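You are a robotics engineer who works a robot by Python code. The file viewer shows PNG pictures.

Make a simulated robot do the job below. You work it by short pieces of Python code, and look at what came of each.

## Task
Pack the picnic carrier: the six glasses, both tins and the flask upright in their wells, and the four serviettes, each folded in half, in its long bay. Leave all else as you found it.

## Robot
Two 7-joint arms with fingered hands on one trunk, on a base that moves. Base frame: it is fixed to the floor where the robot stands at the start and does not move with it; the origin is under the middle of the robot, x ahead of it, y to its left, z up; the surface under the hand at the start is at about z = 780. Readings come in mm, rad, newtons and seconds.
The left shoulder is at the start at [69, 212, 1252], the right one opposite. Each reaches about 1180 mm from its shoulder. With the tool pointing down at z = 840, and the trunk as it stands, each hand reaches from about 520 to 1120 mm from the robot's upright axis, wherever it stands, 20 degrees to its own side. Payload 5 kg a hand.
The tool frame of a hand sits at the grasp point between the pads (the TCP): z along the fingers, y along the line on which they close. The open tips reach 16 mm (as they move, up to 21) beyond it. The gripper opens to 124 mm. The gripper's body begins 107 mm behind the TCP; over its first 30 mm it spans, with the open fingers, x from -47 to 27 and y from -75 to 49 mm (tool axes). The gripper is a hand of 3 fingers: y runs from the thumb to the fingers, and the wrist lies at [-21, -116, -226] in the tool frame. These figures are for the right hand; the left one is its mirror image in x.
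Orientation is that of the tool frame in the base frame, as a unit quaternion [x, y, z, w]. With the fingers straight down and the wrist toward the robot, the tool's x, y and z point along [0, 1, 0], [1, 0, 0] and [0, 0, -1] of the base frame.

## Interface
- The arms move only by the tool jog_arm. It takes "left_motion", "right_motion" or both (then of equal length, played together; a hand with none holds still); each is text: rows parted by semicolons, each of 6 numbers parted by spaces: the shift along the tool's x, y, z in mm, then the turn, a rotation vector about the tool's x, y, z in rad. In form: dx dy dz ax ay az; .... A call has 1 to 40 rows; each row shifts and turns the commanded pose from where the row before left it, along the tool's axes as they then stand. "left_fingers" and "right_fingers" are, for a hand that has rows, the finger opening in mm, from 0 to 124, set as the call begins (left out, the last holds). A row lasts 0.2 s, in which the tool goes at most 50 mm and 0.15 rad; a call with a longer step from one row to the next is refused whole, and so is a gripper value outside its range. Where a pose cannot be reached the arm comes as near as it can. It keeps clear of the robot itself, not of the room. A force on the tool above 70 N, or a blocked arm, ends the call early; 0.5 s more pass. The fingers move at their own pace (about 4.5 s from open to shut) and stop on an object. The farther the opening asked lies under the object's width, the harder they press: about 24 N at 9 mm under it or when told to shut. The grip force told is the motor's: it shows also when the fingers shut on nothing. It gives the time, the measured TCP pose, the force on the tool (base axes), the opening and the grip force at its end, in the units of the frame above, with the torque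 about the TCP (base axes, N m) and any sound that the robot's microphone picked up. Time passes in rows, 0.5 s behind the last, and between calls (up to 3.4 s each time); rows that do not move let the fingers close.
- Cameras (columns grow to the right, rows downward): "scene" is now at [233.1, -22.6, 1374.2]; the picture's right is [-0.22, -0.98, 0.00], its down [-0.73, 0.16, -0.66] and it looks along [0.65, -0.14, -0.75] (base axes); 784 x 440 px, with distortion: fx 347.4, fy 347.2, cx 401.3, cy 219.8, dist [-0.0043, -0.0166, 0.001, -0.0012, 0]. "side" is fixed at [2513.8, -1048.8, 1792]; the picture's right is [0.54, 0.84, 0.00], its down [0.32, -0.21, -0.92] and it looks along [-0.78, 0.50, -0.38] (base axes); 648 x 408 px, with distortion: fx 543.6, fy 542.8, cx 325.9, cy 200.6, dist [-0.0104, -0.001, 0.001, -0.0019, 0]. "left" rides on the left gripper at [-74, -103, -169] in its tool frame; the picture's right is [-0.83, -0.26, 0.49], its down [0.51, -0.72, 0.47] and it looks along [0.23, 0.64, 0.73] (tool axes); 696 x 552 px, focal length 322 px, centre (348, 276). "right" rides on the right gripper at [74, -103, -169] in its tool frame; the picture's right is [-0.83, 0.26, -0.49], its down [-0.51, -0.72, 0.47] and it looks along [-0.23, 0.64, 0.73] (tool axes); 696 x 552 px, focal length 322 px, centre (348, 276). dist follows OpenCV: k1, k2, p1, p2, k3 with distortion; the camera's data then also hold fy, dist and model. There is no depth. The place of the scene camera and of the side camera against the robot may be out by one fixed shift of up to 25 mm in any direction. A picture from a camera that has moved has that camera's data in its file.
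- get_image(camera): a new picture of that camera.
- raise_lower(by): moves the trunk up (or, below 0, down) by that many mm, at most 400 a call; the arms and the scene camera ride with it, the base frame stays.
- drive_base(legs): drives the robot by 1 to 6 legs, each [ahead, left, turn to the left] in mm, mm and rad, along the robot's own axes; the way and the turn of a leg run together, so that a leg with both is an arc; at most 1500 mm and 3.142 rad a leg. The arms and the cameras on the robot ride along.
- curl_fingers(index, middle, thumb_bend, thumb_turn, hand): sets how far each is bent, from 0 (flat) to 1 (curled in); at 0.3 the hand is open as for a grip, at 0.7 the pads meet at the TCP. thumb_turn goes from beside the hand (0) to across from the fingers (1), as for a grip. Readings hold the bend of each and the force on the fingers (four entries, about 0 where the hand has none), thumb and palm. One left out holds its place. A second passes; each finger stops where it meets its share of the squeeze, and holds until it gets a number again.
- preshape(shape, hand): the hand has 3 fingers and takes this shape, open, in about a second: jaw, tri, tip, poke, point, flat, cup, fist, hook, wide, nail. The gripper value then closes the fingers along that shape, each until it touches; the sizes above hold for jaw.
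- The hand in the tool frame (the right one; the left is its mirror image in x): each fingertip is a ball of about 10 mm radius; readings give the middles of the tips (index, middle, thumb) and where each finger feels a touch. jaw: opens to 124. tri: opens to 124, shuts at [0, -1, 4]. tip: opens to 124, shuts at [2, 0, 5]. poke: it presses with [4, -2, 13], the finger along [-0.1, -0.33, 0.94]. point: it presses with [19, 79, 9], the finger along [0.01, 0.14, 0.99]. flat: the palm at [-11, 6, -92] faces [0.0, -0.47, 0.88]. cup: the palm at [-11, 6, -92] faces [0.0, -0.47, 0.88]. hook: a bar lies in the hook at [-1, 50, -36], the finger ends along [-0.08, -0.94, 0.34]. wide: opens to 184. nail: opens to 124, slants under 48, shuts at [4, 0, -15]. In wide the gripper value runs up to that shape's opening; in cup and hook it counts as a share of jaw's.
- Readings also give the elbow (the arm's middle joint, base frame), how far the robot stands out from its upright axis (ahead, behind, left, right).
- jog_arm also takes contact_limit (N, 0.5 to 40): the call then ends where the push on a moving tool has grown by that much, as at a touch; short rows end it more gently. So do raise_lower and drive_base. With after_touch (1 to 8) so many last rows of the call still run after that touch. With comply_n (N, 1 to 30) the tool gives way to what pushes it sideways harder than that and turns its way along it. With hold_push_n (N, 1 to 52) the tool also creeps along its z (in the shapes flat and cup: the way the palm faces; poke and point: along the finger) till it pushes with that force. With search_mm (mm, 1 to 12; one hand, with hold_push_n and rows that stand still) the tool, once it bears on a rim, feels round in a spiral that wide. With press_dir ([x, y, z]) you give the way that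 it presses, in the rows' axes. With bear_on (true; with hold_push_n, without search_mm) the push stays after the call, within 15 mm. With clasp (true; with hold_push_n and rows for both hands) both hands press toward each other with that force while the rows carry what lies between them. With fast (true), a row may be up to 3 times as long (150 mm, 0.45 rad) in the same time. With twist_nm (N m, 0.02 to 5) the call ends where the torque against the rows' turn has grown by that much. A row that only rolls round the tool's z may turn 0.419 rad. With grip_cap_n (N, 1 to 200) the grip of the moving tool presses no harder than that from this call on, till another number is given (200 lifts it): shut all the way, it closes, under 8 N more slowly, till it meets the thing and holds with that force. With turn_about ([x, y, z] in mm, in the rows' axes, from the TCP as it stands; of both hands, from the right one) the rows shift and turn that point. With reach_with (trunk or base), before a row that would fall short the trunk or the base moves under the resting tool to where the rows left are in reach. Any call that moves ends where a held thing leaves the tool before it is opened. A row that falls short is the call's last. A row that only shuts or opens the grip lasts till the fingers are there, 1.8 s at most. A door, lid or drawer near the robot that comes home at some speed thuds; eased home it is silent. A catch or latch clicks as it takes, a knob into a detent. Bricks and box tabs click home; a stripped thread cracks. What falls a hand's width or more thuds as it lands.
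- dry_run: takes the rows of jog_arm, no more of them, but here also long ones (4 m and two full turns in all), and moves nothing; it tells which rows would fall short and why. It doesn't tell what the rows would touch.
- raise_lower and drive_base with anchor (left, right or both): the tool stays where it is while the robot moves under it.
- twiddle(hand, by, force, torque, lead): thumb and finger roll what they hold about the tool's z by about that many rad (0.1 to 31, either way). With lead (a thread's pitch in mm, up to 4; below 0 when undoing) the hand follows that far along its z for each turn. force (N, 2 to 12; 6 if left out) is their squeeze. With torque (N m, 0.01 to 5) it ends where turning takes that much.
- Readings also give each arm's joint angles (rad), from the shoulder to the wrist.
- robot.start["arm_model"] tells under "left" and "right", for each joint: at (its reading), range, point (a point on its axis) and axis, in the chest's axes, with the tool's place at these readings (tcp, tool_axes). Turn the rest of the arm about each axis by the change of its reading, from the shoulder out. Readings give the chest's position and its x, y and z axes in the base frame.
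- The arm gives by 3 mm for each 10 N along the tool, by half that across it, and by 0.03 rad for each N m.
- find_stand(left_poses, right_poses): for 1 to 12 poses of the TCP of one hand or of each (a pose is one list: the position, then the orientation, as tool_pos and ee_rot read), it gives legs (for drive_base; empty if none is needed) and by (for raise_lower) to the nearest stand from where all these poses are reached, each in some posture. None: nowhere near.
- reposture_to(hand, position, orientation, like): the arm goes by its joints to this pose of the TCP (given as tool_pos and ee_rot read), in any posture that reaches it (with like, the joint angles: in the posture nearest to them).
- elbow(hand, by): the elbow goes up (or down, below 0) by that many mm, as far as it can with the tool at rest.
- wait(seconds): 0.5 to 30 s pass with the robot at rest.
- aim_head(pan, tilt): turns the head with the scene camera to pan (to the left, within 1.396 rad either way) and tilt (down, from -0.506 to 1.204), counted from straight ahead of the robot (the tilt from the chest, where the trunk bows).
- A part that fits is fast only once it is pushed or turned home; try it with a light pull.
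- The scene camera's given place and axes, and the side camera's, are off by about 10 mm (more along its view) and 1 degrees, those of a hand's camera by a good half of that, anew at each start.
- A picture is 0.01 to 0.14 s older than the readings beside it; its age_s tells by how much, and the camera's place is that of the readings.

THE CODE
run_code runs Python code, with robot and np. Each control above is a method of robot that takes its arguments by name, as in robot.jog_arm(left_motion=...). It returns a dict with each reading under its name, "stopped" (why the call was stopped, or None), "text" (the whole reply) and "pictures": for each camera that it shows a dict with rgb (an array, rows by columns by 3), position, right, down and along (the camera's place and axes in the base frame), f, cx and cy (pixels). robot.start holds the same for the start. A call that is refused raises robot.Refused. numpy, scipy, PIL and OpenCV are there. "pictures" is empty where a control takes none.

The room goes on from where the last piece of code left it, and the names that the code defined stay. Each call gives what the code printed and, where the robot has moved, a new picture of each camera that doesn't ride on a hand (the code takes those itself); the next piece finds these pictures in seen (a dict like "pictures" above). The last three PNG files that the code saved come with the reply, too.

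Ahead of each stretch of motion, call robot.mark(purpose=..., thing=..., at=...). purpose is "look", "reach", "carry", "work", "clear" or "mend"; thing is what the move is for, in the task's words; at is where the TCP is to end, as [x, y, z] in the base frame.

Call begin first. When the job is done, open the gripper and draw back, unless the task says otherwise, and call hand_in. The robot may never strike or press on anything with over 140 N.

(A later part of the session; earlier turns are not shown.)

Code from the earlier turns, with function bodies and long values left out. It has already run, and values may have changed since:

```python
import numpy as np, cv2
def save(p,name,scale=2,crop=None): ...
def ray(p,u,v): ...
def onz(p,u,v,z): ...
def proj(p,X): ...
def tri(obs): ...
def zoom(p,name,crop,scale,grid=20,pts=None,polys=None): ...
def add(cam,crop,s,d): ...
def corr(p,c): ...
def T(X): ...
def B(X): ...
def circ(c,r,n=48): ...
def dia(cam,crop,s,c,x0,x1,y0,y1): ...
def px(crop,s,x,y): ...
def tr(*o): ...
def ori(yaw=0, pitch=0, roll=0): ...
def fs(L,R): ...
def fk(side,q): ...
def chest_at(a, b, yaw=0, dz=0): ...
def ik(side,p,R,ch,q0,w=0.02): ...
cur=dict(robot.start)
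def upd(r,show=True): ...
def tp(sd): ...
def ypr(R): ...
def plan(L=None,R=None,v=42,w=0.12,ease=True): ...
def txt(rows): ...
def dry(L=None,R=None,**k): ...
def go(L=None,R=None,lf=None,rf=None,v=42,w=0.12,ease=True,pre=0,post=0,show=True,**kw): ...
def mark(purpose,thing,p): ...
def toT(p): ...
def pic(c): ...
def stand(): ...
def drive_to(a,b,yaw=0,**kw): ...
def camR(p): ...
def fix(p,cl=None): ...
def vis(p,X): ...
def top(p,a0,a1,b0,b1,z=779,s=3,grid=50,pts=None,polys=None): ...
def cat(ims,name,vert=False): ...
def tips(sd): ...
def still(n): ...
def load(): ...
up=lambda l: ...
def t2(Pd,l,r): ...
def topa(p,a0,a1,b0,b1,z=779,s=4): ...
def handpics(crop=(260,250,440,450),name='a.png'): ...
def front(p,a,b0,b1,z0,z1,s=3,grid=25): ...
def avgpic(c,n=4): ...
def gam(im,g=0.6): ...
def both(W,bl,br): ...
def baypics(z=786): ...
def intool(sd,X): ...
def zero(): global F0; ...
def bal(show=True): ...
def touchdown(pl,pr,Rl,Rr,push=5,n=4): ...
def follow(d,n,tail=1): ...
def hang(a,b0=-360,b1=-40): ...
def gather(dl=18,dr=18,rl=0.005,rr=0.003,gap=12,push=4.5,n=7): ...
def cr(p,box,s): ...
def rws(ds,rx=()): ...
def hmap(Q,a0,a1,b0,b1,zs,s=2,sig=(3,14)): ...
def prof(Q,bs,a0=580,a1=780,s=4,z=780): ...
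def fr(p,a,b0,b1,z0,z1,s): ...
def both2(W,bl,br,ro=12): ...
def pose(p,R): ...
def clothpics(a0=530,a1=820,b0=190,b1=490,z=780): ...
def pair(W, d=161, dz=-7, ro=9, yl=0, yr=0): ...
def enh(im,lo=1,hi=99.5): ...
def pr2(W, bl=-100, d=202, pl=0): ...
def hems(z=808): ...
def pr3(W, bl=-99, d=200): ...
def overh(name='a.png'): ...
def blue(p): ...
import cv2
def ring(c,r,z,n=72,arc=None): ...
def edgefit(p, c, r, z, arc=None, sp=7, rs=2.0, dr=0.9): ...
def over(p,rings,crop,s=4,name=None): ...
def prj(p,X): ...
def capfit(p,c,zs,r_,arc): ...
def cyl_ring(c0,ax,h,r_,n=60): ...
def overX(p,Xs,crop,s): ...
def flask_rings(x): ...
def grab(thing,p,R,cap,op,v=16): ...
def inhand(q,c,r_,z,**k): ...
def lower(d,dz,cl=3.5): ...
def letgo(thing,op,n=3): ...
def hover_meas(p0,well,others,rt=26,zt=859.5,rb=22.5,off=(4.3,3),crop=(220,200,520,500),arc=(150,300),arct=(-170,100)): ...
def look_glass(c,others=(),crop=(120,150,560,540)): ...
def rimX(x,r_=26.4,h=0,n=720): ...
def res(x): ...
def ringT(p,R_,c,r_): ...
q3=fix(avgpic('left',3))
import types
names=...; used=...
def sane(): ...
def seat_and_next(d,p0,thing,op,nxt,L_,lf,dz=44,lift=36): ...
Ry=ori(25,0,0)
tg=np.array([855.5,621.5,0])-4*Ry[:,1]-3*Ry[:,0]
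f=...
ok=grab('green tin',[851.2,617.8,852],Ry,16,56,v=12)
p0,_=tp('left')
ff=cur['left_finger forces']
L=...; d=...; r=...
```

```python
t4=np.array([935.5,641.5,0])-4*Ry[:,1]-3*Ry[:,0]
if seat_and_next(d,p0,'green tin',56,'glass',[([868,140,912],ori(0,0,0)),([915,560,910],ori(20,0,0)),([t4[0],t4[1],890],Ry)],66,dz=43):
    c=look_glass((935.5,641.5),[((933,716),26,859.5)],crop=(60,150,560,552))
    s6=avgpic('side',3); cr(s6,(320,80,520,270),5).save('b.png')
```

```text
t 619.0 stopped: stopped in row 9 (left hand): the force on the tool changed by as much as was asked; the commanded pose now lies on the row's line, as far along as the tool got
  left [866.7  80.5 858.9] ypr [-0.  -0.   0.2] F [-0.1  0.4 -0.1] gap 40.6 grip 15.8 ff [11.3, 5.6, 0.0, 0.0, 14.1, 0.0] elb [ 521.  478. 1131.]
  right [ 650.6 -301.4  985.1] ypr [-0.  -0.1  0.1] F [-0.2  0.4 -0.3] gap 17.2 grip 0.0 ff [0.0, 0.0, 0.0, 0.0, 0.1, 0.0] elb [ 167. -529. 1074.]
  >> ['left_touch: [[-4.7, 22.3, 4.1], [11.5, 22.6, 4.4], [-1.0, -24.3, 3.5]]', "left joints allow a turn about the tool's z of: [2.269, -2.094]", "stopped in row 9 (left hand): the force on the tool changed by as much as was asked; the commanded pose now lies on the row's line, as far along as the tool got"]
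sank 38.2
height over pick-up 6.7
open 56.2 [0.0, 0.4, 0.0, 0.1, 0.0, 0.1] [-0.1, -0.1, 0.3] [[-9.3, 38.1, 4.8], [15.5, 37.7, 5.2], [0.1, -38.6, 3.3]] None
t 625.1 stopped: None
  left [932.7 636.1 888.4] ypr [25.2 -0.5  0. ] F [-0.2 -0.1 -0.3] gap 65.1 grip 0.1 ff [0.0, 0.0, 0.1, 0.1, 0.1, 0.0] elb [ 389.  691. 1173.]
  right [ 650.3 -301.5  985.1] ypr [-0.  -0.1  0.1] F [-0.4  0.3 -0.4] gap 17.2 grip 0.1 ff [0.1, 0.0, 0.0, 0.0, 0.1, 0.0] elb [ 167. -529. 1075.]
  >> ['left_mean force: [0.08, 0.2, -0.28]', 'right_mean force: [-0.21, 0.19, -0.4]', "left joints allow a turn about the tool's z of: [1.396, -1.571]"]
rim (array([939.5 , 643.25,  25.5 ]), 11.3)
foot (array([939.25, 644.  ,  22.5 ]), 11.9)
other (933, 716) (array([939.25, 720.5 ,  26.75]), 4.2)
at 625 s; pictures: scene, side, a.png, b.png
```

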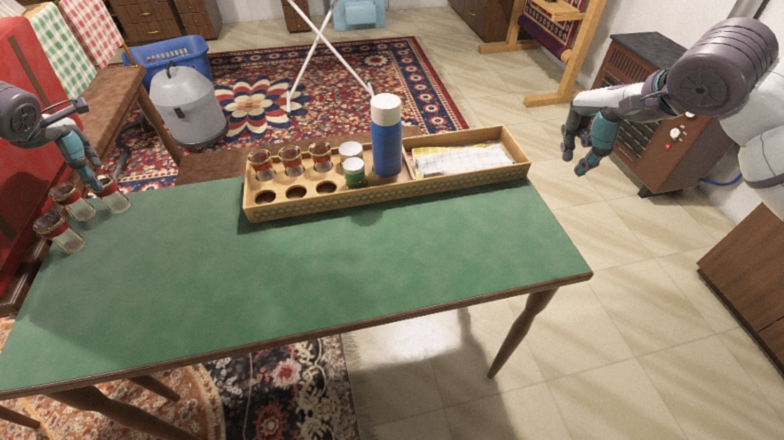

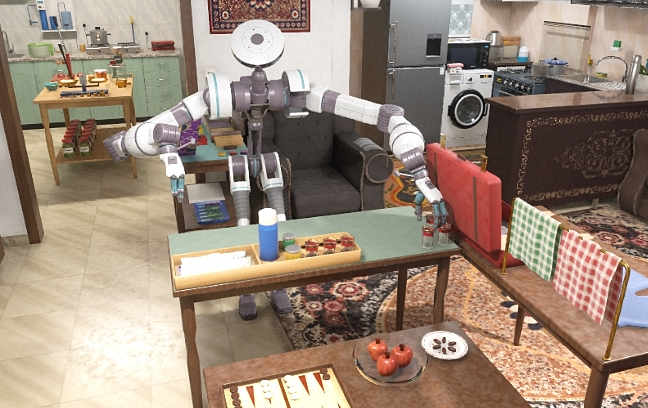

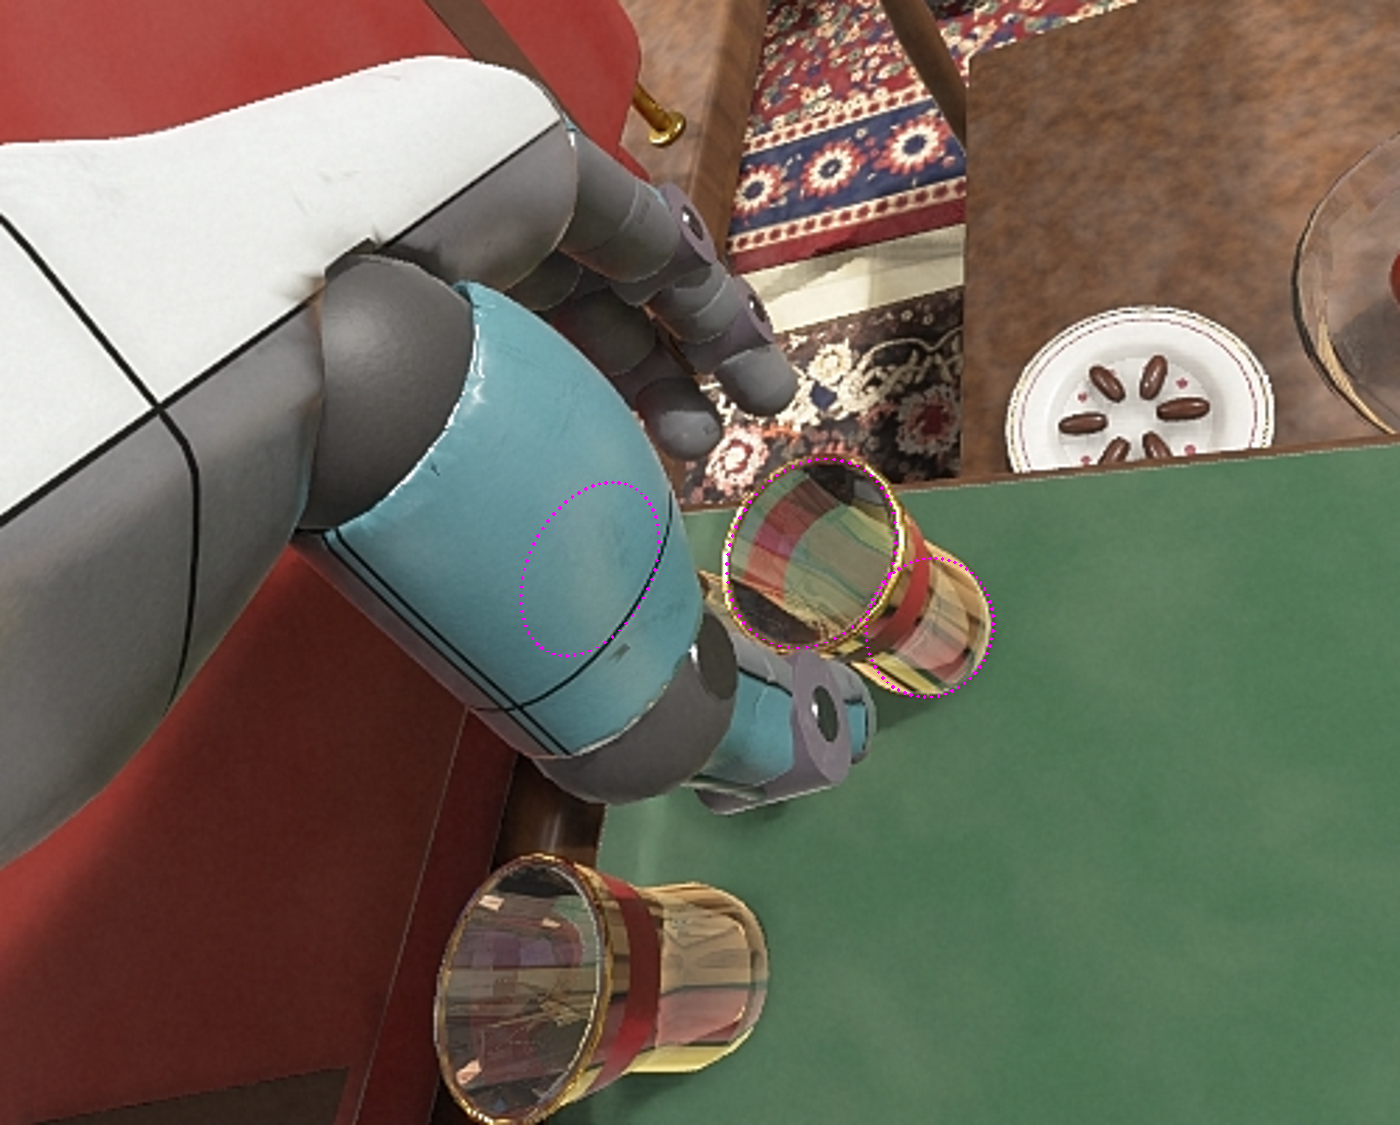

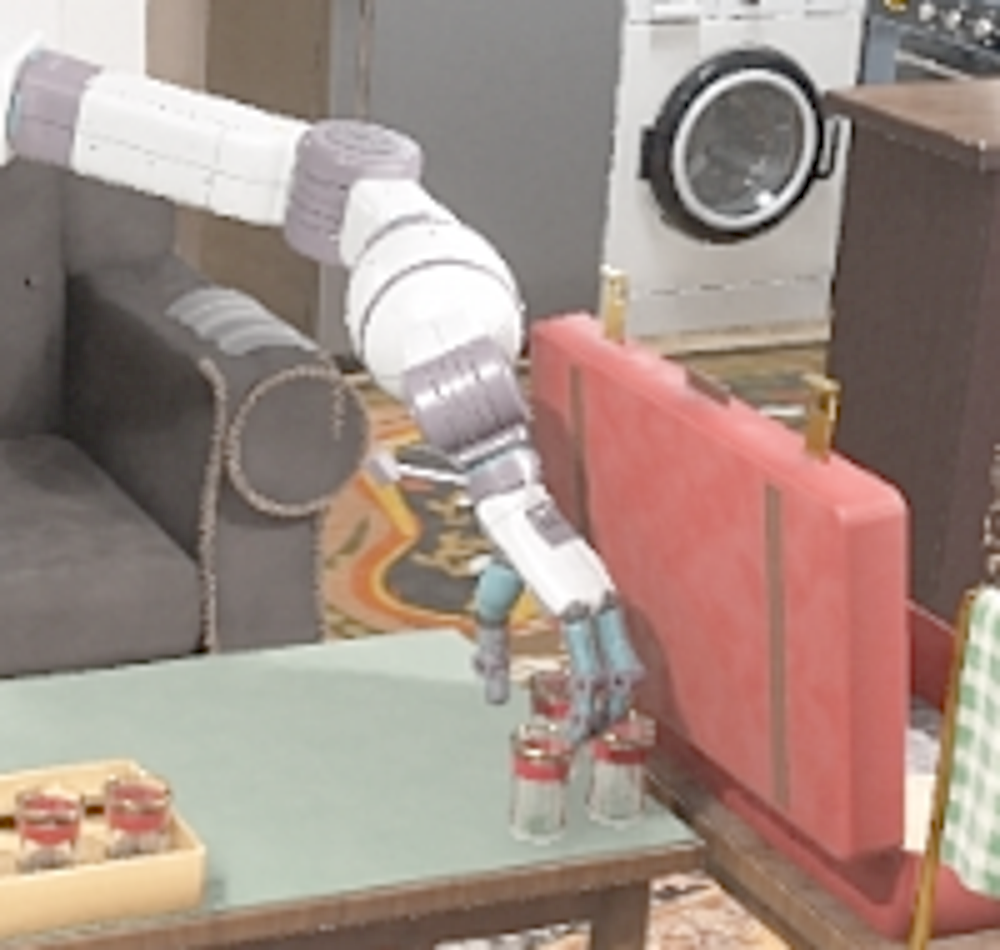

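```python
s_now=avgpic('side',6)
s_old=robot.start['pictures']['side']
cat([cr(s_old,(395,115,515,265),6),cr(s_now,(395,115,515,265),6)],'a.png')
A=cv2.cvtColor(s_old['rgb'],cv2.COLOR_RGB2GRAY).astype(np.float32); Bn=cv2.cvtColor(s_now['rgb'].astype(np.uint8),cv2.COLOR_RGB2GRAY).astype(np.float32)
def shiftof(A,Bn,box):
    x0,y0,x1,y1=box; a=cv2.resize(A[y0:y1,x0:x1],None,fx=8,fy=8,interpolation=cv2.INTER_CUBIC); b=cv2.resize(Bn[y0-5:y1+5,x0-5:x1+5],None,fx=8,fy=8,interpolation=cv2.INTER_CUBIC)
    m=cv2.matchTemplate(b,a,cv2.TM_CCOEFF_NORMED); _,mx,_,l=cv2.minMaxLoc(m); return (l[0]/8-5,l[1]/8-5,round(mx,2))
for nm,bx in [('clasp near',(436,130,446,146)),('clasp far',(476,152,488,170)),('far top corner',(486,170,504,190)),('far bottom',(480,235,504,258)),('case',(502,200,515,225))]: print(nm,shiftof(A,Bn,bx))
print(cur['left_joint angles'],T(cur['left_elbow']))
am=robot.start['arm_model']['left']; print(am)
```

```text
clasp near (0.625, -0.75, 0.83)
clasp far (2.0, -0.375, 0.85)
far top corner (1.875, -0.5, 0.99)
far bottom (0.125, 0.0, 1.0)
case (0.0, 0.0, 0.99)
[1.761, 0.922, -1.426, 1.192, 0.967, -0.993, 0.881] [ 388.775  690.715 1172.9  ]
{'at': [0.49829, 0.77178, 0.13142, 2.50943, 0.71663, -1.76802, 0.551], 'range': [[-1.15192, 2.96706], [-0.40143, 2.56563], [-2.56563, 2.56563], [0.03491, 2.51327], [-2.86234, 2.86234], [-2.00713, 2.00713], [-3.00197, 3.00197]], 'point': [[20.0, 127.9, 0.0], [20.0, 211.7, 0.0], [69.1, 311.8, -90.3], [213.5, 548.8, -281.2], [274.8, 494.6, -160.5], [338.6, 342.3, 90.3], [387.4, 342.4, 65.1]], 'axis': [[0.0, -1.0, 0.0], [0.8784, 0.0, 0.4779], [-0.3425, -0.6975, 0.6295], [0.4456, -0.7104, -0.5447], [-0.2124, 0.5072, -0.8352], [-0.2353, -0.8561, -0.4601], [-0.8885, -0.0025, 0.459]], 'slides': [False, False, False, False, False, False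, False], 'tcp': [540.8, 321.2, -62.6], 'tool_axes': [[-0.0058, 1.0, -0.0059], [0.9012, 0.0078, 0.4333], [0.4334, -0.0028, -0.9012]]}
at 625 s; pictures: a.png
```

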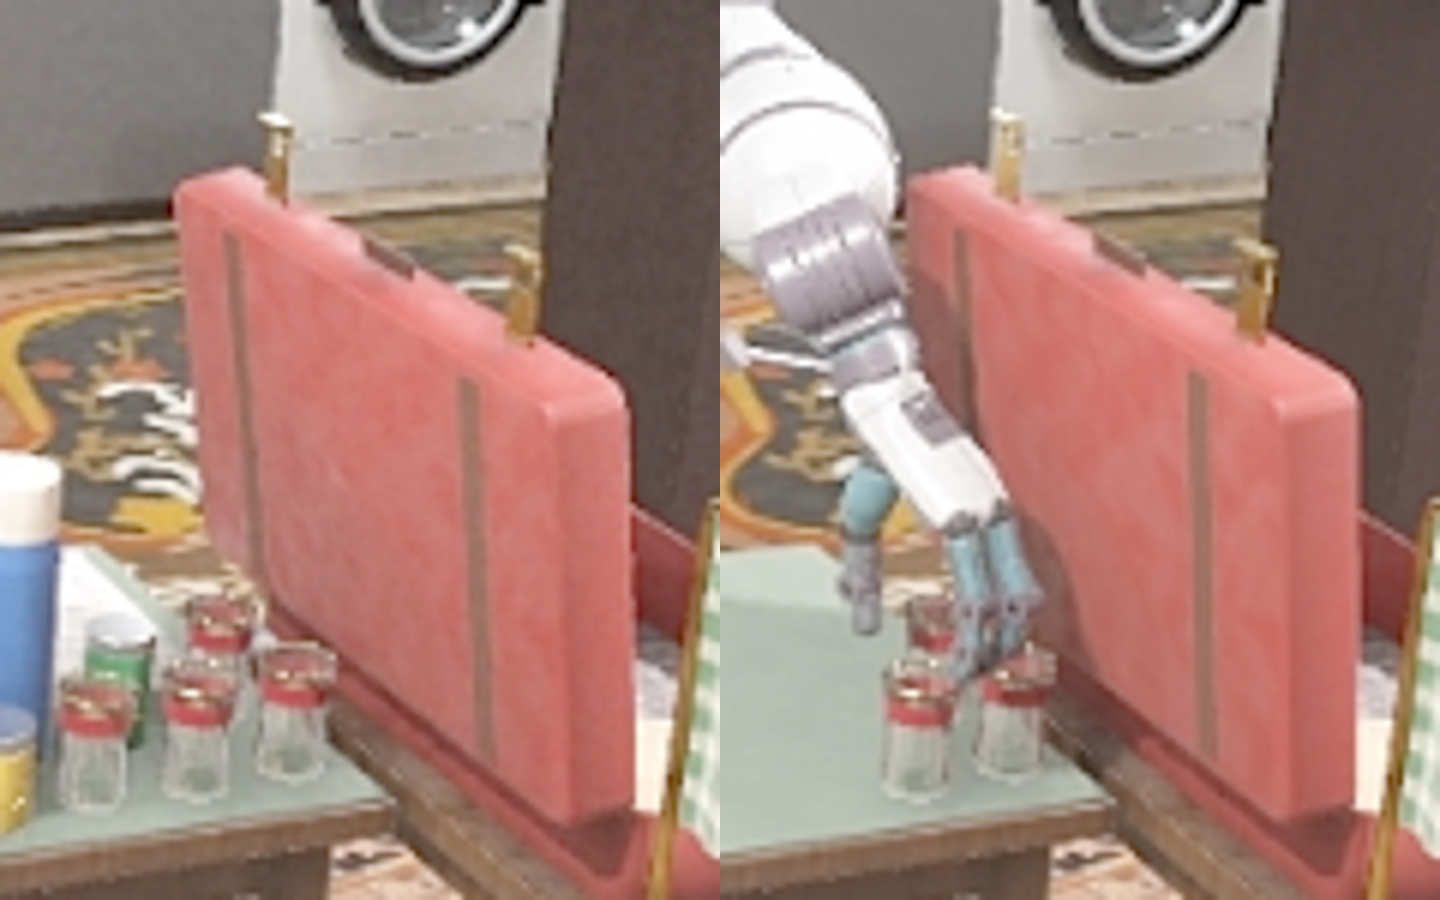

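```python
p,_=tp('left'); mark('mend','glass',p)
r=upd(robot.elbow(hand='left',by=-175))
print(cur['left_joint angles'])
def lidcheck(save=True):
    s_now=avgpic('side',4); Bn=cv2.cvtColor(s_now['rgb'].astype(np.uint8),cv2.COLOR_RGB2GRAY).astype(np.float32)
    A=cv2.cvtColor(s_old['rgb'],cv2.COLOR_RGB2GRAY).astype(np.float32)
    print('lid shift px',shiftof(A,Bn,(486,170,504,190)))
    if save: cr(s_now,(320,80,520,270),5).save('b.png')
lidcheck()
c=look_glass((939.5,643.3),[],crop=(60,150,560,552))
```

```text
t 627.4 stopped: None
  left [932.8 636.2 888.9] ypr [25.2 -0.3 -0.1] F [ 0.1 -0.2  0. ] gap 65.1 grip 0.1 ff [0.1, 0.0, 0.1, 0.0, 0.0, 0.0] elb [ 392.  597. 1000.]
  right [ 650.5 -301.5  985.3] ypr [-0.  -0.1  0.1] F [-0.4  0.1 -0.5] gap 17.2 grip 0.1 ff [0.1, 0.0, 0.1, 0.0, 0.1, 0.1] elb [ 167. -529. 1074.]
[1.264, 0.613, -0.311, 1.197, 0.405, -1.318, 0.457]
lid shift px (0.0, 0.0, 1.0)
rim (array([939.75, 642.8 ,  26.5 ]), 11.4)
foot (array([938.25, 643.55,  22.5 ]), 12.1)
at 627 s; pictures: scene, side, b.png, a.png
```

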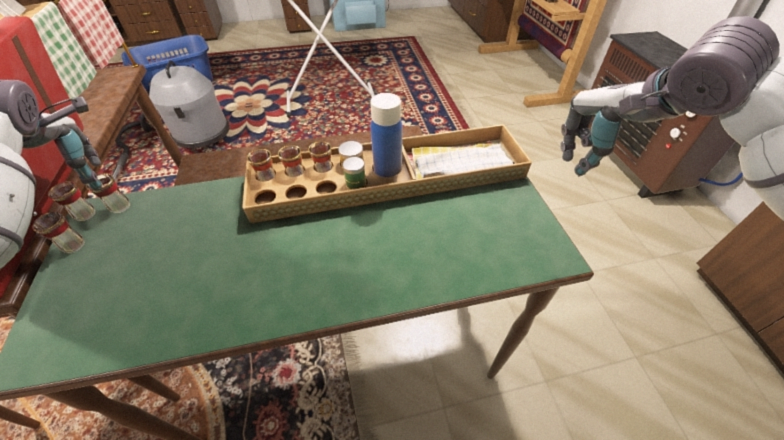

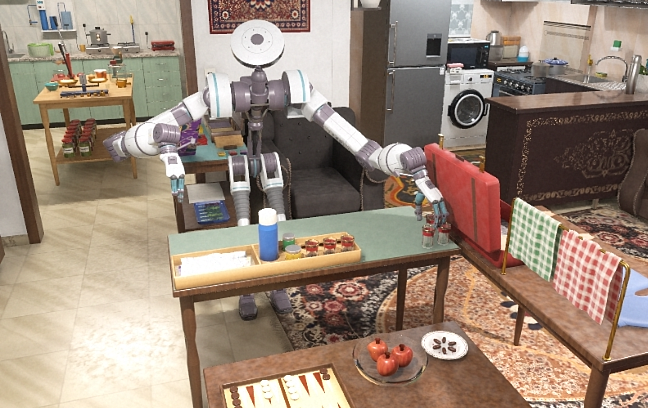

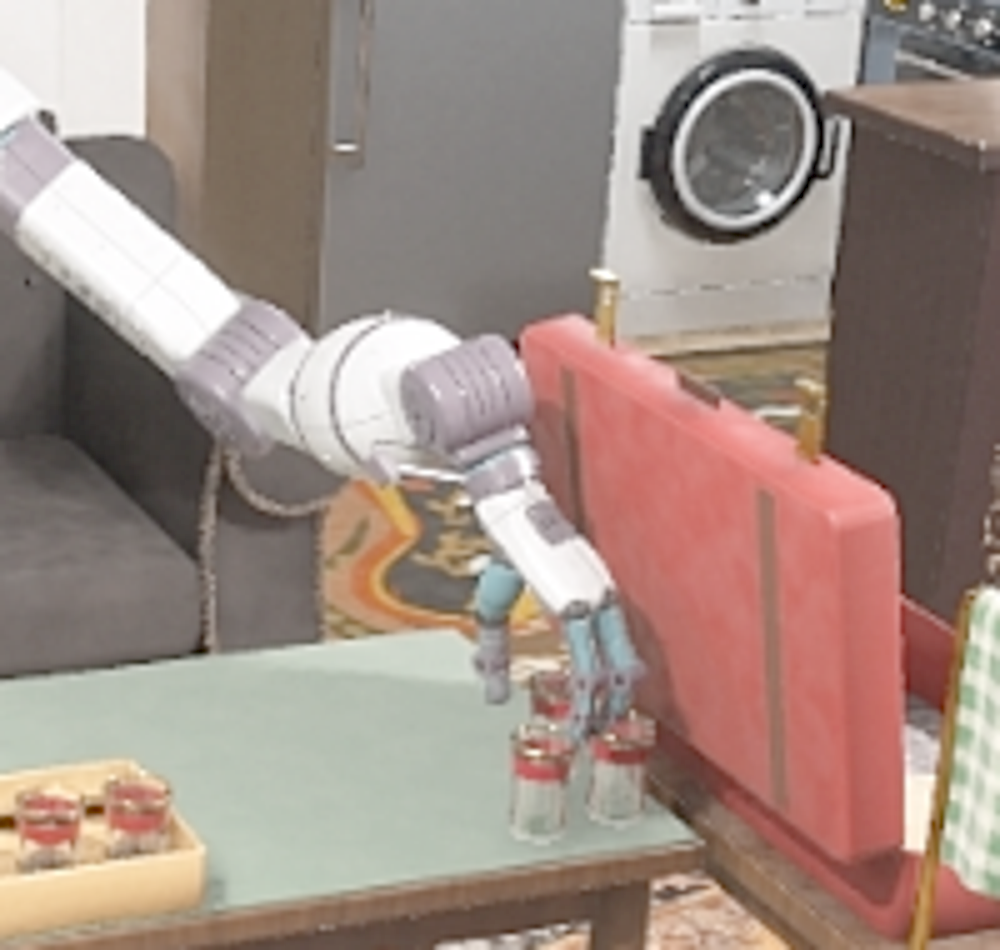

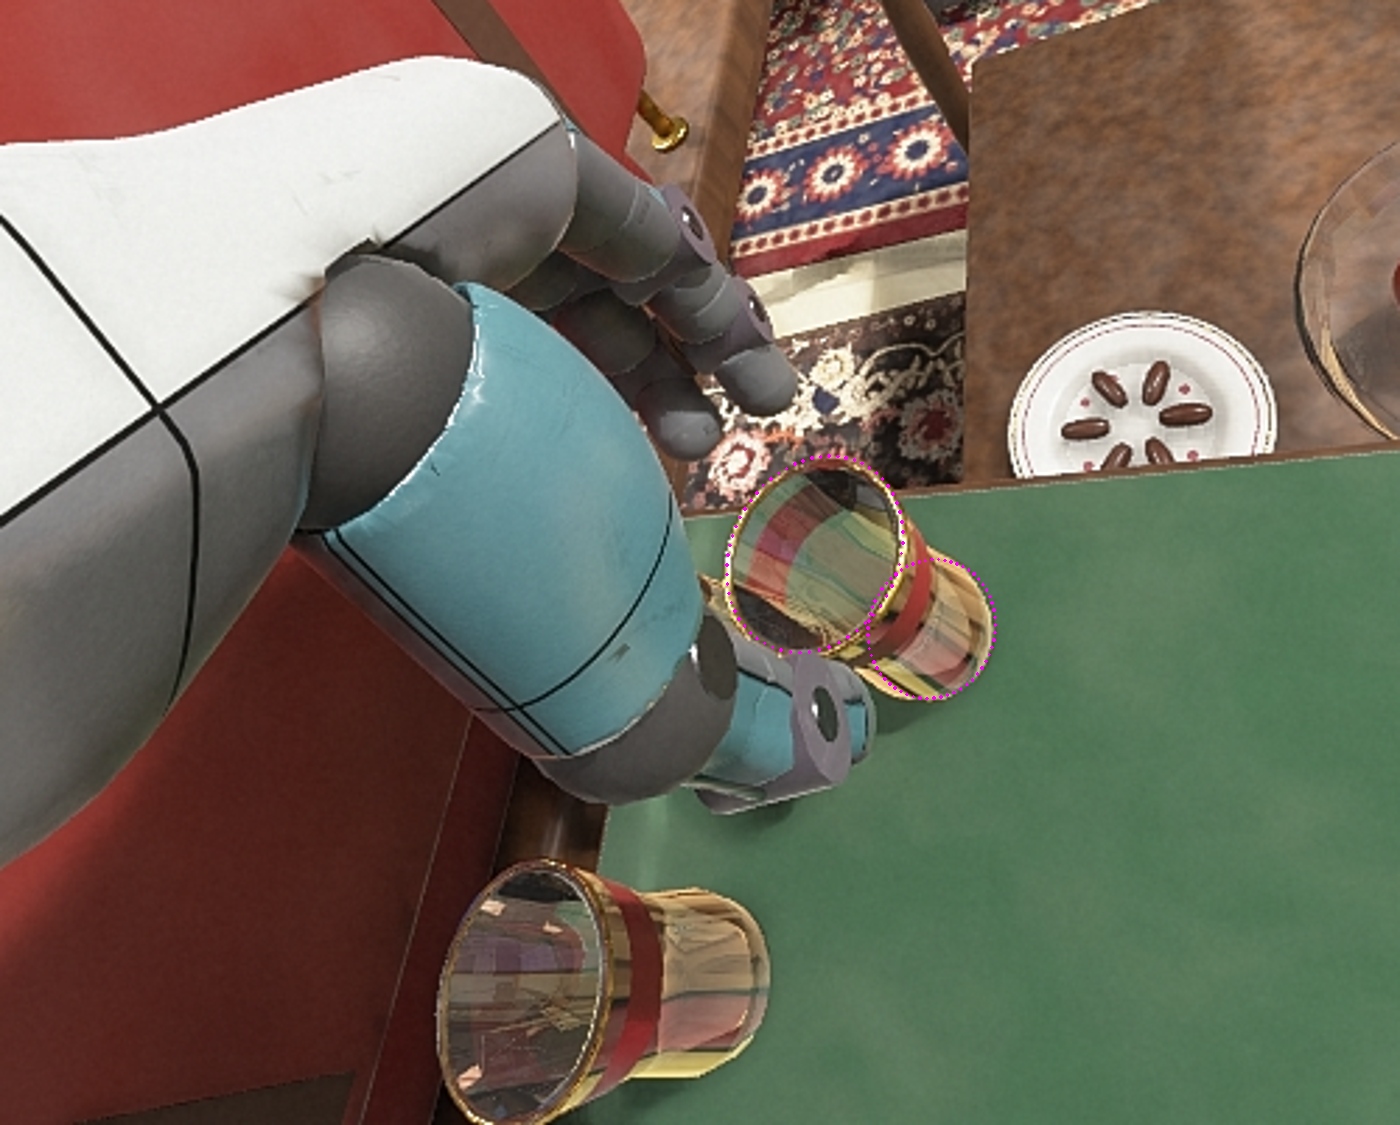

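```python
def lidgap(pw=None,el=None):
    p,R_=tp('left')
    w=p+R_@np.array([21,-116,-226.]) if pw is None else np.array(pw,float); e=T(cur['left_elbow']) if el is None else np.array(el,float)
    S=w+np.linspace(0,1,60)[:,None]*(e-w)
    zz=np.linspace(867,1124,30); aa=np.linspace(727,1188,40)
    Pts=np.array([(a,752-(z-867)*43/257,z) for a in aa for z in zz])
    return round(float(np.min(np.linalg.norm(S[:,None]-Pts[None],axis=2)))-90,1)
print('forearm gap',lidgap())
sane()
ok=grab('glass',[936.5,638.5,847.5],Ry,9,62,v=12)
print('forearm gap',lidgap())
p0,_=tp('left'); ff=cur['left_finger forces']
if ok and ff[4]>5 and min(ff[:2])>1:
    mark('carry','glass',[864.6,152.4,854])
    L=[([936,630,872],Ry),([925,575,905],ori(22,0,0)),([868,420,922],ori(10,0,0)),([858,300,922],ori(3,0,0)),([862,170,908],ori(0,0,0)),([864.6,152.4,892],ori(0,0,0))]
    r=go(L=L,v=[18,30,40,40,34,12],post=2)
    d=hover_meas(p0,'N3',['N1','N2'])
    lidcheck(False)
```

```text
forearm gap 12.4
at [936.7 638.3 847.4] F [ 0.3 -0.1  0.1] ff [0.1, 0.1, 0.0, 0.0, 0.0, 0.1] None
t 631.0 stopped: None
  left [936.6 638.4 847.1] ypr [25.2 -0.3  0. ] F [-0.3 -0.1  0.1] gap 39.0 grip 8.8 ff [6.1, 2.6, 0.0, 0.1, 8.6, 0.1] elb [389. 589. 989.]
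  right [ 650.5 -301.4  985.3] ypr [-0.  -0.1  0.1] F [-0.3  0.2 -0.4] gap 17.2 grip 0.0 ff [0.0, 0.0, 0.0, 0.1, 0.0, 0.0] elb [ 167. -529. 1074.]
  >> ['left_mean force: [0.13, -0.03, 0.02]', 'left_touch: [[-8.0, 20.8, 3.8], [11.2, 22.0, 2.9], [-0.3, -23.5, 1.7]]', 'right_mean force: [-0.22, 0.2, -0.41]', "left joints allow a turn about the tool's z of: [1.222, -1.571]"]
[[ -7.6  28.1   5. ]
 [ 16.1  28.1   4.9]
 [ -0.6 -31.9   3. ]]
forearm gap 17.5
t 635.1 stopped: None
  left [862.2 153.2 889.3] ypr [-0.1  0.6  0.2] F [ 0.1 -0.2 -0.6] gap 39.0 grip 8.9 ff [6.0, 2.9, 0.0, 0.0, 8.7, 0.0] elb [426. 420. 929.]
  right [ 650.5 -301.3  985.2] ypr [-0.  -0.1  0.1] F [-0.1  0.2 -0.4] gap 17.2 grip 0.1 ff [0.0, 0.0, 0.1, 0.0, 0.0, 0.0] elb [ 167. -529. 1074.]
  >> ['left_mean force: [-0.13, -0.21, -0.76]', 'left_touch: [[-8.4, 20.7, 3.6], [11.3, 22.6, 3.2], [0.2, -23.8, 2.0]]', 'right_mean force: [-0.19, 0.24, -0.29]', "left joints allow a turn about the tool's z of: [2.793, -1.047]"]
N1 (array([866.25, 296.5 ,  25.45]), 10.5)
N2 (array([867.  , 225.25,  25.45]), 8.1)
well [867.6 154.6] top (array([865.49, 155.93,  26.  ]), 9.7) [3.3 2.7] bot (array([867.49, 157.68,  22.5 ]), 12.1) [5.3 4.5]
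shift [ 0.8 -2.6]
lid shift px (0.0, 0.0, 1.0)
at 635 s; pictures: scene, side, a.png
```

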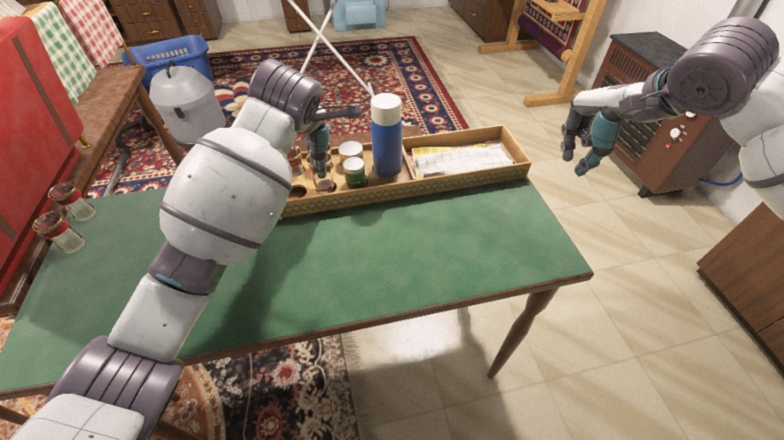

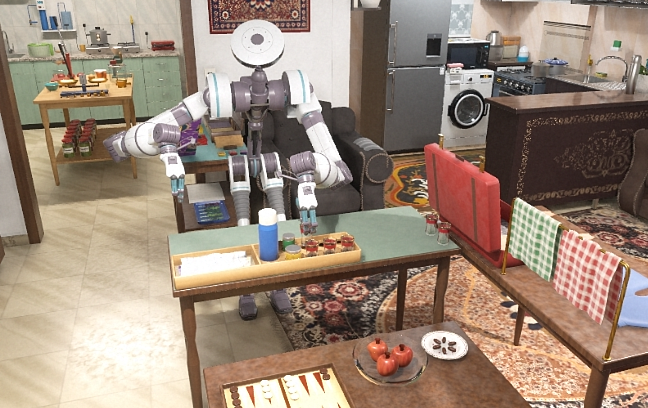

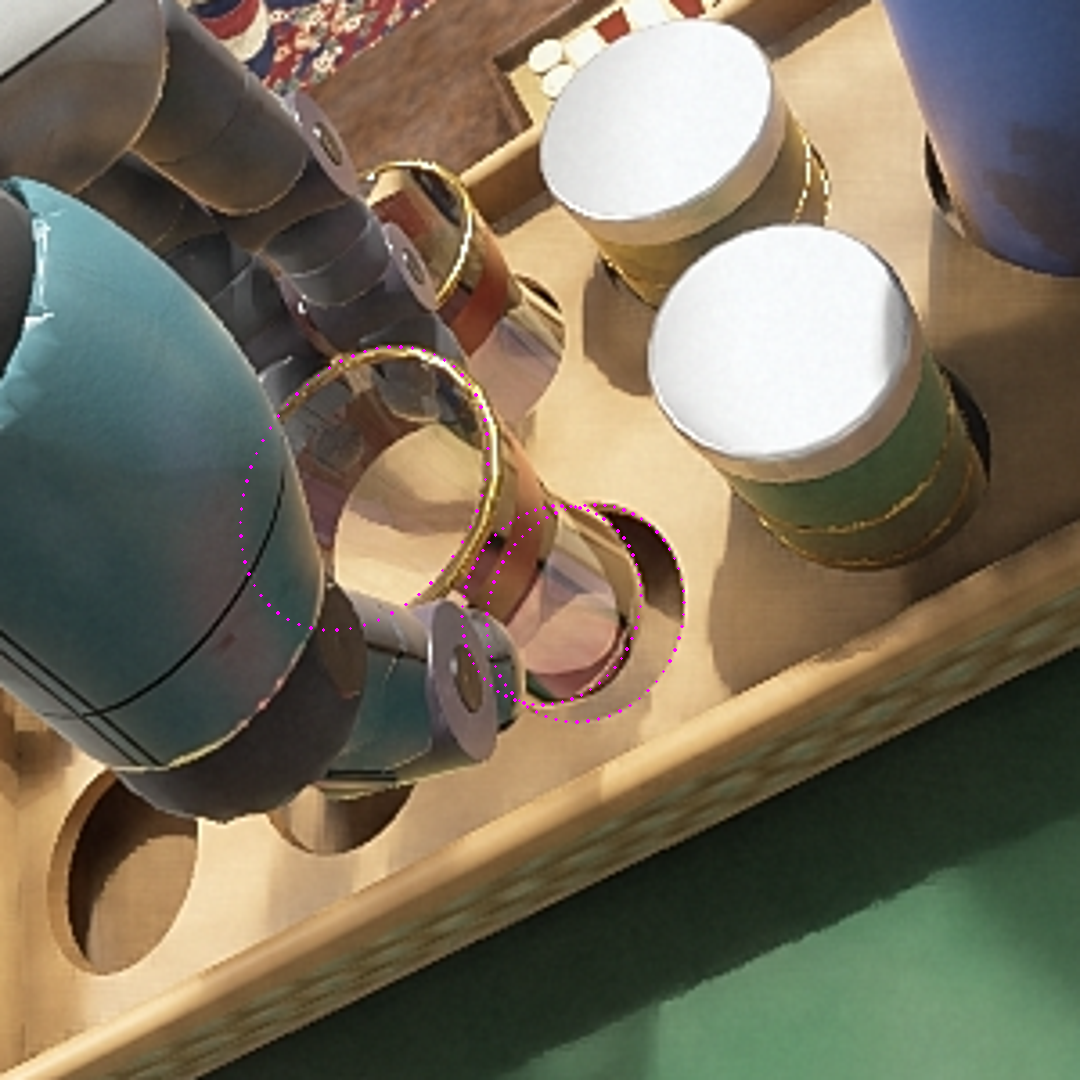

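```python
def seat(d,p0,thing,op,dz=43):
    sane()
    r=lower(d,dz,cl=3)
    p,R_=tp('left'); h=p[2]-p0[2]; print('height over pick-up',round(h,1))
    return bool(r['stopped']) and 3<h<9.5 and letgo(thing,op)
Rr=ori(0,0,30)
if seat([0.9,-2.2],p0,'glass',58,dz=40):
    p,R_=tp('left'); mark('reach','glass',[831,672,888])
    L=[(p+[-1.2,0,8],R_),(p+[-1.2,0,38],R_),([860,215,912],ori(0,0,3)),([836,590,908],ori(0,0,27)),([831,672,888],Rr)]
    d_=dry(L=L)
    if 'every row' in d_['text']:
        r=go(L=L,v=[10,18,34,42,22],post=2)
        print('forearm gap',lidgap()); lidcheck()
        q=fix(avgpic('left',3))
        f6=edgefit(q,(835.5,709),26,859.5,sp=7,rs=0.5); fb=edgefit(q,(835.5,709),22.5,779.5,sp=7,rs=0,arc=(170,320)); f5=edgefit(q,(935,716),26,859.5,sp=7,rs=0.5); print(f6,fb,f5)
        over(q,[(f6[0][:2],f6[0][2],859.5),(fb[0][:2],22.5,779.5),(f5[0][:2],f5[0][2],859.5)],(100,100,600,552),2.6,'a.png')
```

```text
t 637.6 stopped: stopped in row 9 (left hand): the force on the tool changed by as much as was asked; the commanded pose now lies on the row's line, as far along as the tool got
  left [862.6 150.5 854.7] ypr [-0.1  0.6  0.2] F [-0.2 -0.1  0.1] gap 38.2 grip 9.4 ff [6.0, 2.5, 0.0, 0.1, 8.2, 0.0] elb [416. 421. 919.]
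  right [ 650.4 -301.3  985.3] ypr [-0.  -0.1  0.1] F [-0.5  0.2 -0.2] gap 17.2 grip 0.0 ff [0.0, 0.0, 0.0, 0.1, 0.0, 0.1] elb [ 167. -529. 1074.]
  >> ['left_touch: [[-8.0, 21.2, 3.6], [10.0, 21.5, 4.0], [-0.6, -24.6, 2.3]]', "left joints allow a turn about the tool's z of: [2.618, -1.571]", "stopped in row 9 (left hand): the force on the tool changed by as much as was asked; the commanded pose now lies on the row's line, as far along as the tool got"]
sank 34.6
height over pick-up 7.6
open 57.3 [0.0, 0.2, 0.0, 0.2, 0.0, 0.0] [-0.1, -0.1, 0.1] [[-9.2, 39.1, 4.8], [14.8, 38.9, 5.2], [0.0, -40.9, 3.8]] None
15 rows: every row is in reach
left fingertips at the last pose, as now bent (base frame): [[1016.0, 414.0, 880.0], [1022.0, 435.0, 893.0], [941.0, 442.0, 886.0]]
t 643.6 stopped: None
  left [832.7 672.7 889.1] ypr [-0.6 -0.4 30.1] F [-0.2  0.   0.3] gap 56.9 grip 0.0 ff [0.1, 0.0, 0.0, 0.0, 0.0, 0.0] elb [ 296.  685. 1008.]
  right [ 650.4 -301.5  985.2] ypr [-0.  -0.1  0.1] F [-0.1  0.5 -0.4] gap 17.2 grip 0.1 ff [0.1, 0.0, 0.0, 0.0, 0.0, 0.0] elb [ 167. -529. 1074.]
  >> ['left_mean force: [0.15, 0.03, 0.02]', 'right_mean force: [-0.09, 0.32, -0.33]', "left joints allow a turn about the tool's z of: [3.142, -3.316]"]
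forearm gap 42.5
lid shift px (0.0, 0.0, 1.0)
(array([839.  , 706.75,  25.  ]), 7.5) (array([836.25, 709.5 ,  22.5 ]), 10.1) (array([941.5, 709. ,  26. ]), 4.0)
at 644 s; pictures: scene, side, b.png, a.png
```

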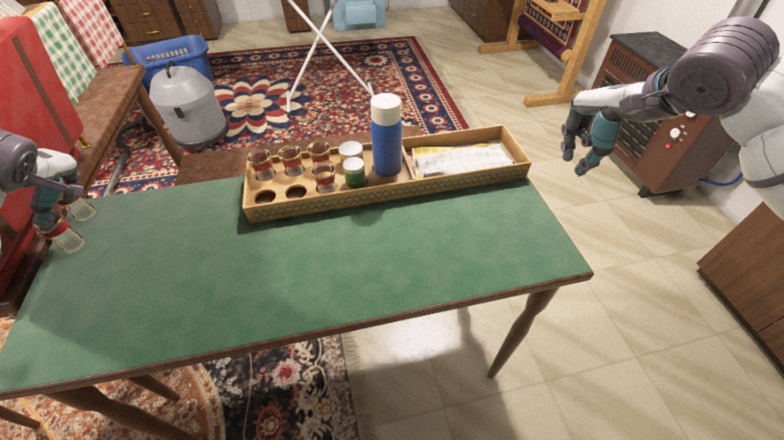

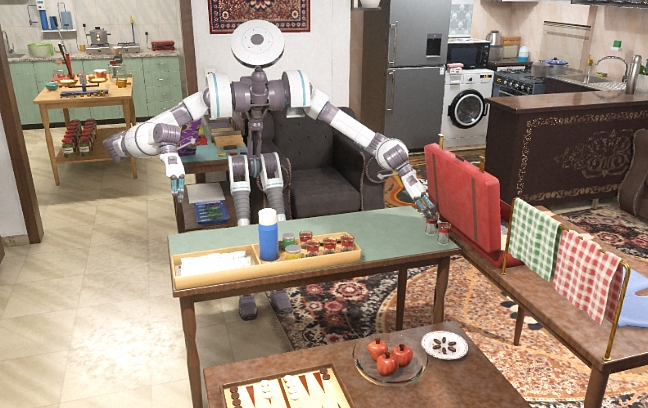

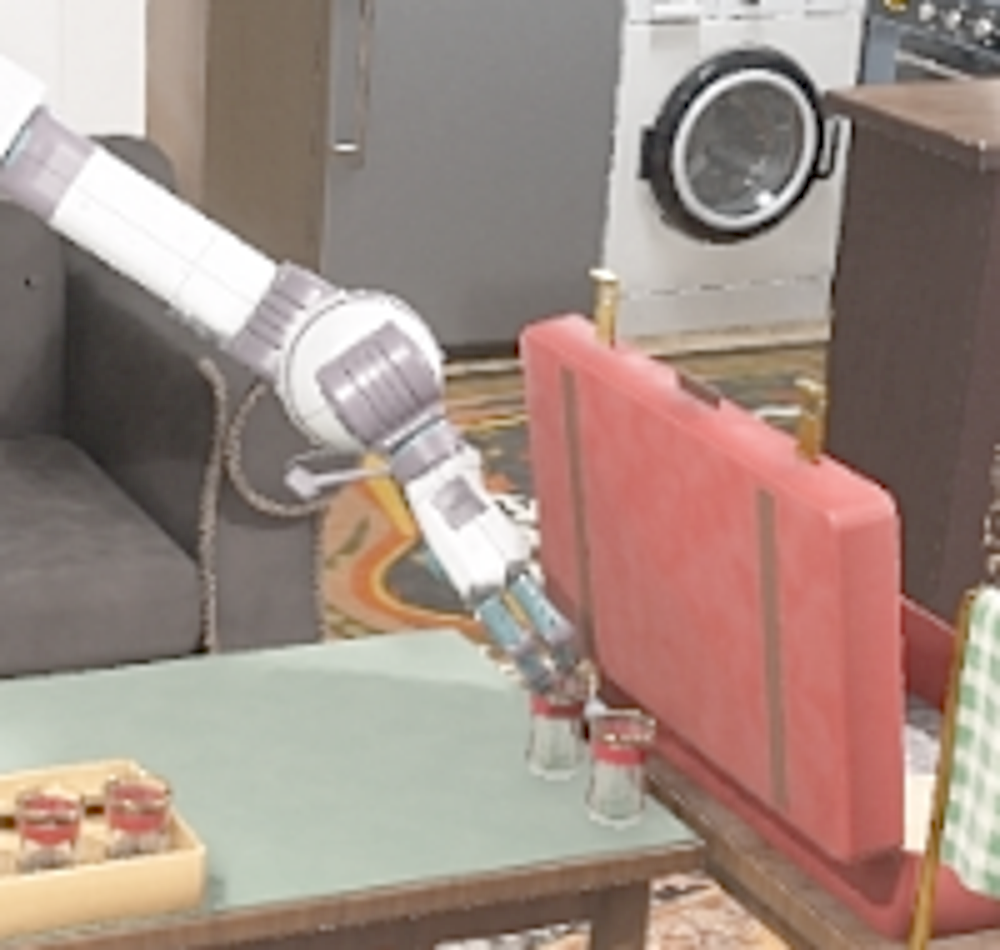

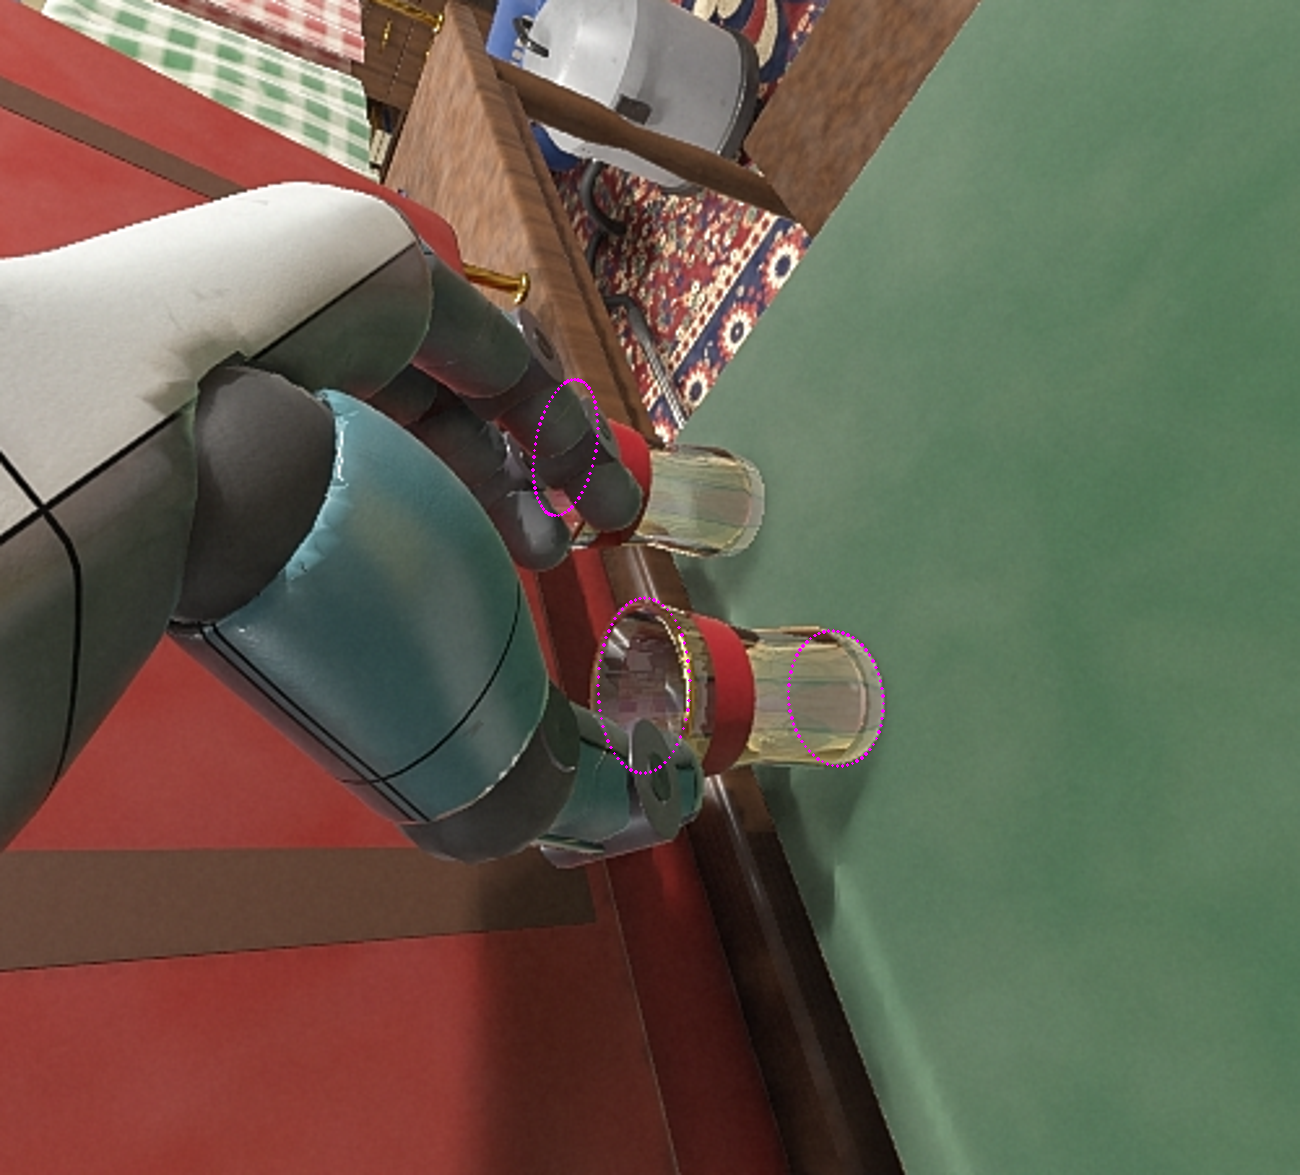

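```python
sane()
mark('reach','glass',[832.3,703,844])
r=go(L=[([832.3,686,874],Rr),([832.3,703,844],Rr)],lf=68,v=12,pre=1,post=1)
ff=cur['left_finger forces']; print('forearm gap',lidgap())
if not r['stopped'] and max(ff)<0.8 and np.linalg.norm(cur['left_contact_force'])<2:
    r=upd(robot.jog_arm(left_motion=still(6),left_fingers=0,grip_cap_n=9)); print(np.round(cur['left_fingertips'],1))
q=fix(avgpic('left',3)); p0,_=tp('left')
f=edgefit(q,(836.5,708),26.4,859.5,sp=4,rs=0,arc=(-170,100)); fb=edgefit(q,(836.5,708),22.5,779.5,sp=4,rs=0,arc=(170,320)); print(f,f[0][:2]-p0[:2],fb,fb[0][:2]-p0[:2])
over(q,[(f[0][:2],26.4,859.5),(fb[0][:2],22.5,779.5)],(220,200,500,460),4,'a.png'); lidcheck()
```

```text
t 645.8 stopped: None
  left [833.  702.9 844.4] ypr [ 0.4  0.2 29.9] F [-0.2  0.1  0.1] gap 65.9 grip 0.1 ff [0.0, 0.3, 0.0, 0.0, 0.0, 0.0] elb [ 284.  688. 1002.]
  right [ 650.3 -301.4  985.4] ypr [-0.  -0.1  0.1] F [-0.1  0.1 -0.3] gap 17.2 grip 0.1 ff [0.1, 0.0, 0.1, 0.1, 0.0, 0.0] elb [ 167. -529. 1074.]
  >> ["left joints allow a turn about the tool's z of: [2.269, -2.967]"]
forearm gap 22.0
t 648.4 stopped: None
  left [833.1 702.9 844.3] ypr [ 0.4  0.2 29.9] F [-0.   0.1 -0.2] gap 39.4 grip 6.4 ff [4.1, 2.8, 0.0, 0.1, 6.2, 0.0] elb [ 284.  688. 1002.]
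  right [ 650.4 -301.4  985.3] ypr [-0.  -0.1  0.1] F [ 0.   0.3 -0.2] gap 17.2 grip 0.1 ff [0.1, 0.0, 0.0, 0.0, 0.0, 0.1] elb [ 167. -529. 1074.]
  >> ['left_mean force: [-0.11, 0.06, -0.04]', 'left_touch: [[-6.0, 19.6, 5.1], [12.5, 23.2, 2.2], [0.4, -23.9, 3.2]]', 'right_mean force: [-0.15, 0.27, -0.21]', "left joints allow a turn about the tool's z of: [2.269, -2.967]"]
[[ -8.8  27.2   4.1]
 [ 14.5  29.4   5.1]
 [  0.  -32.8   2.3]]
(array([837. , 707. ,  26.4]), 5.8) [3.865 4.071] (array([836. , 710. ,  22.5]), 8.2) [2.865 7.071]
lid shift px (0.0, 0.0, 1.0)
at 648 s; pictures: scene, side, a.png, b.png
```

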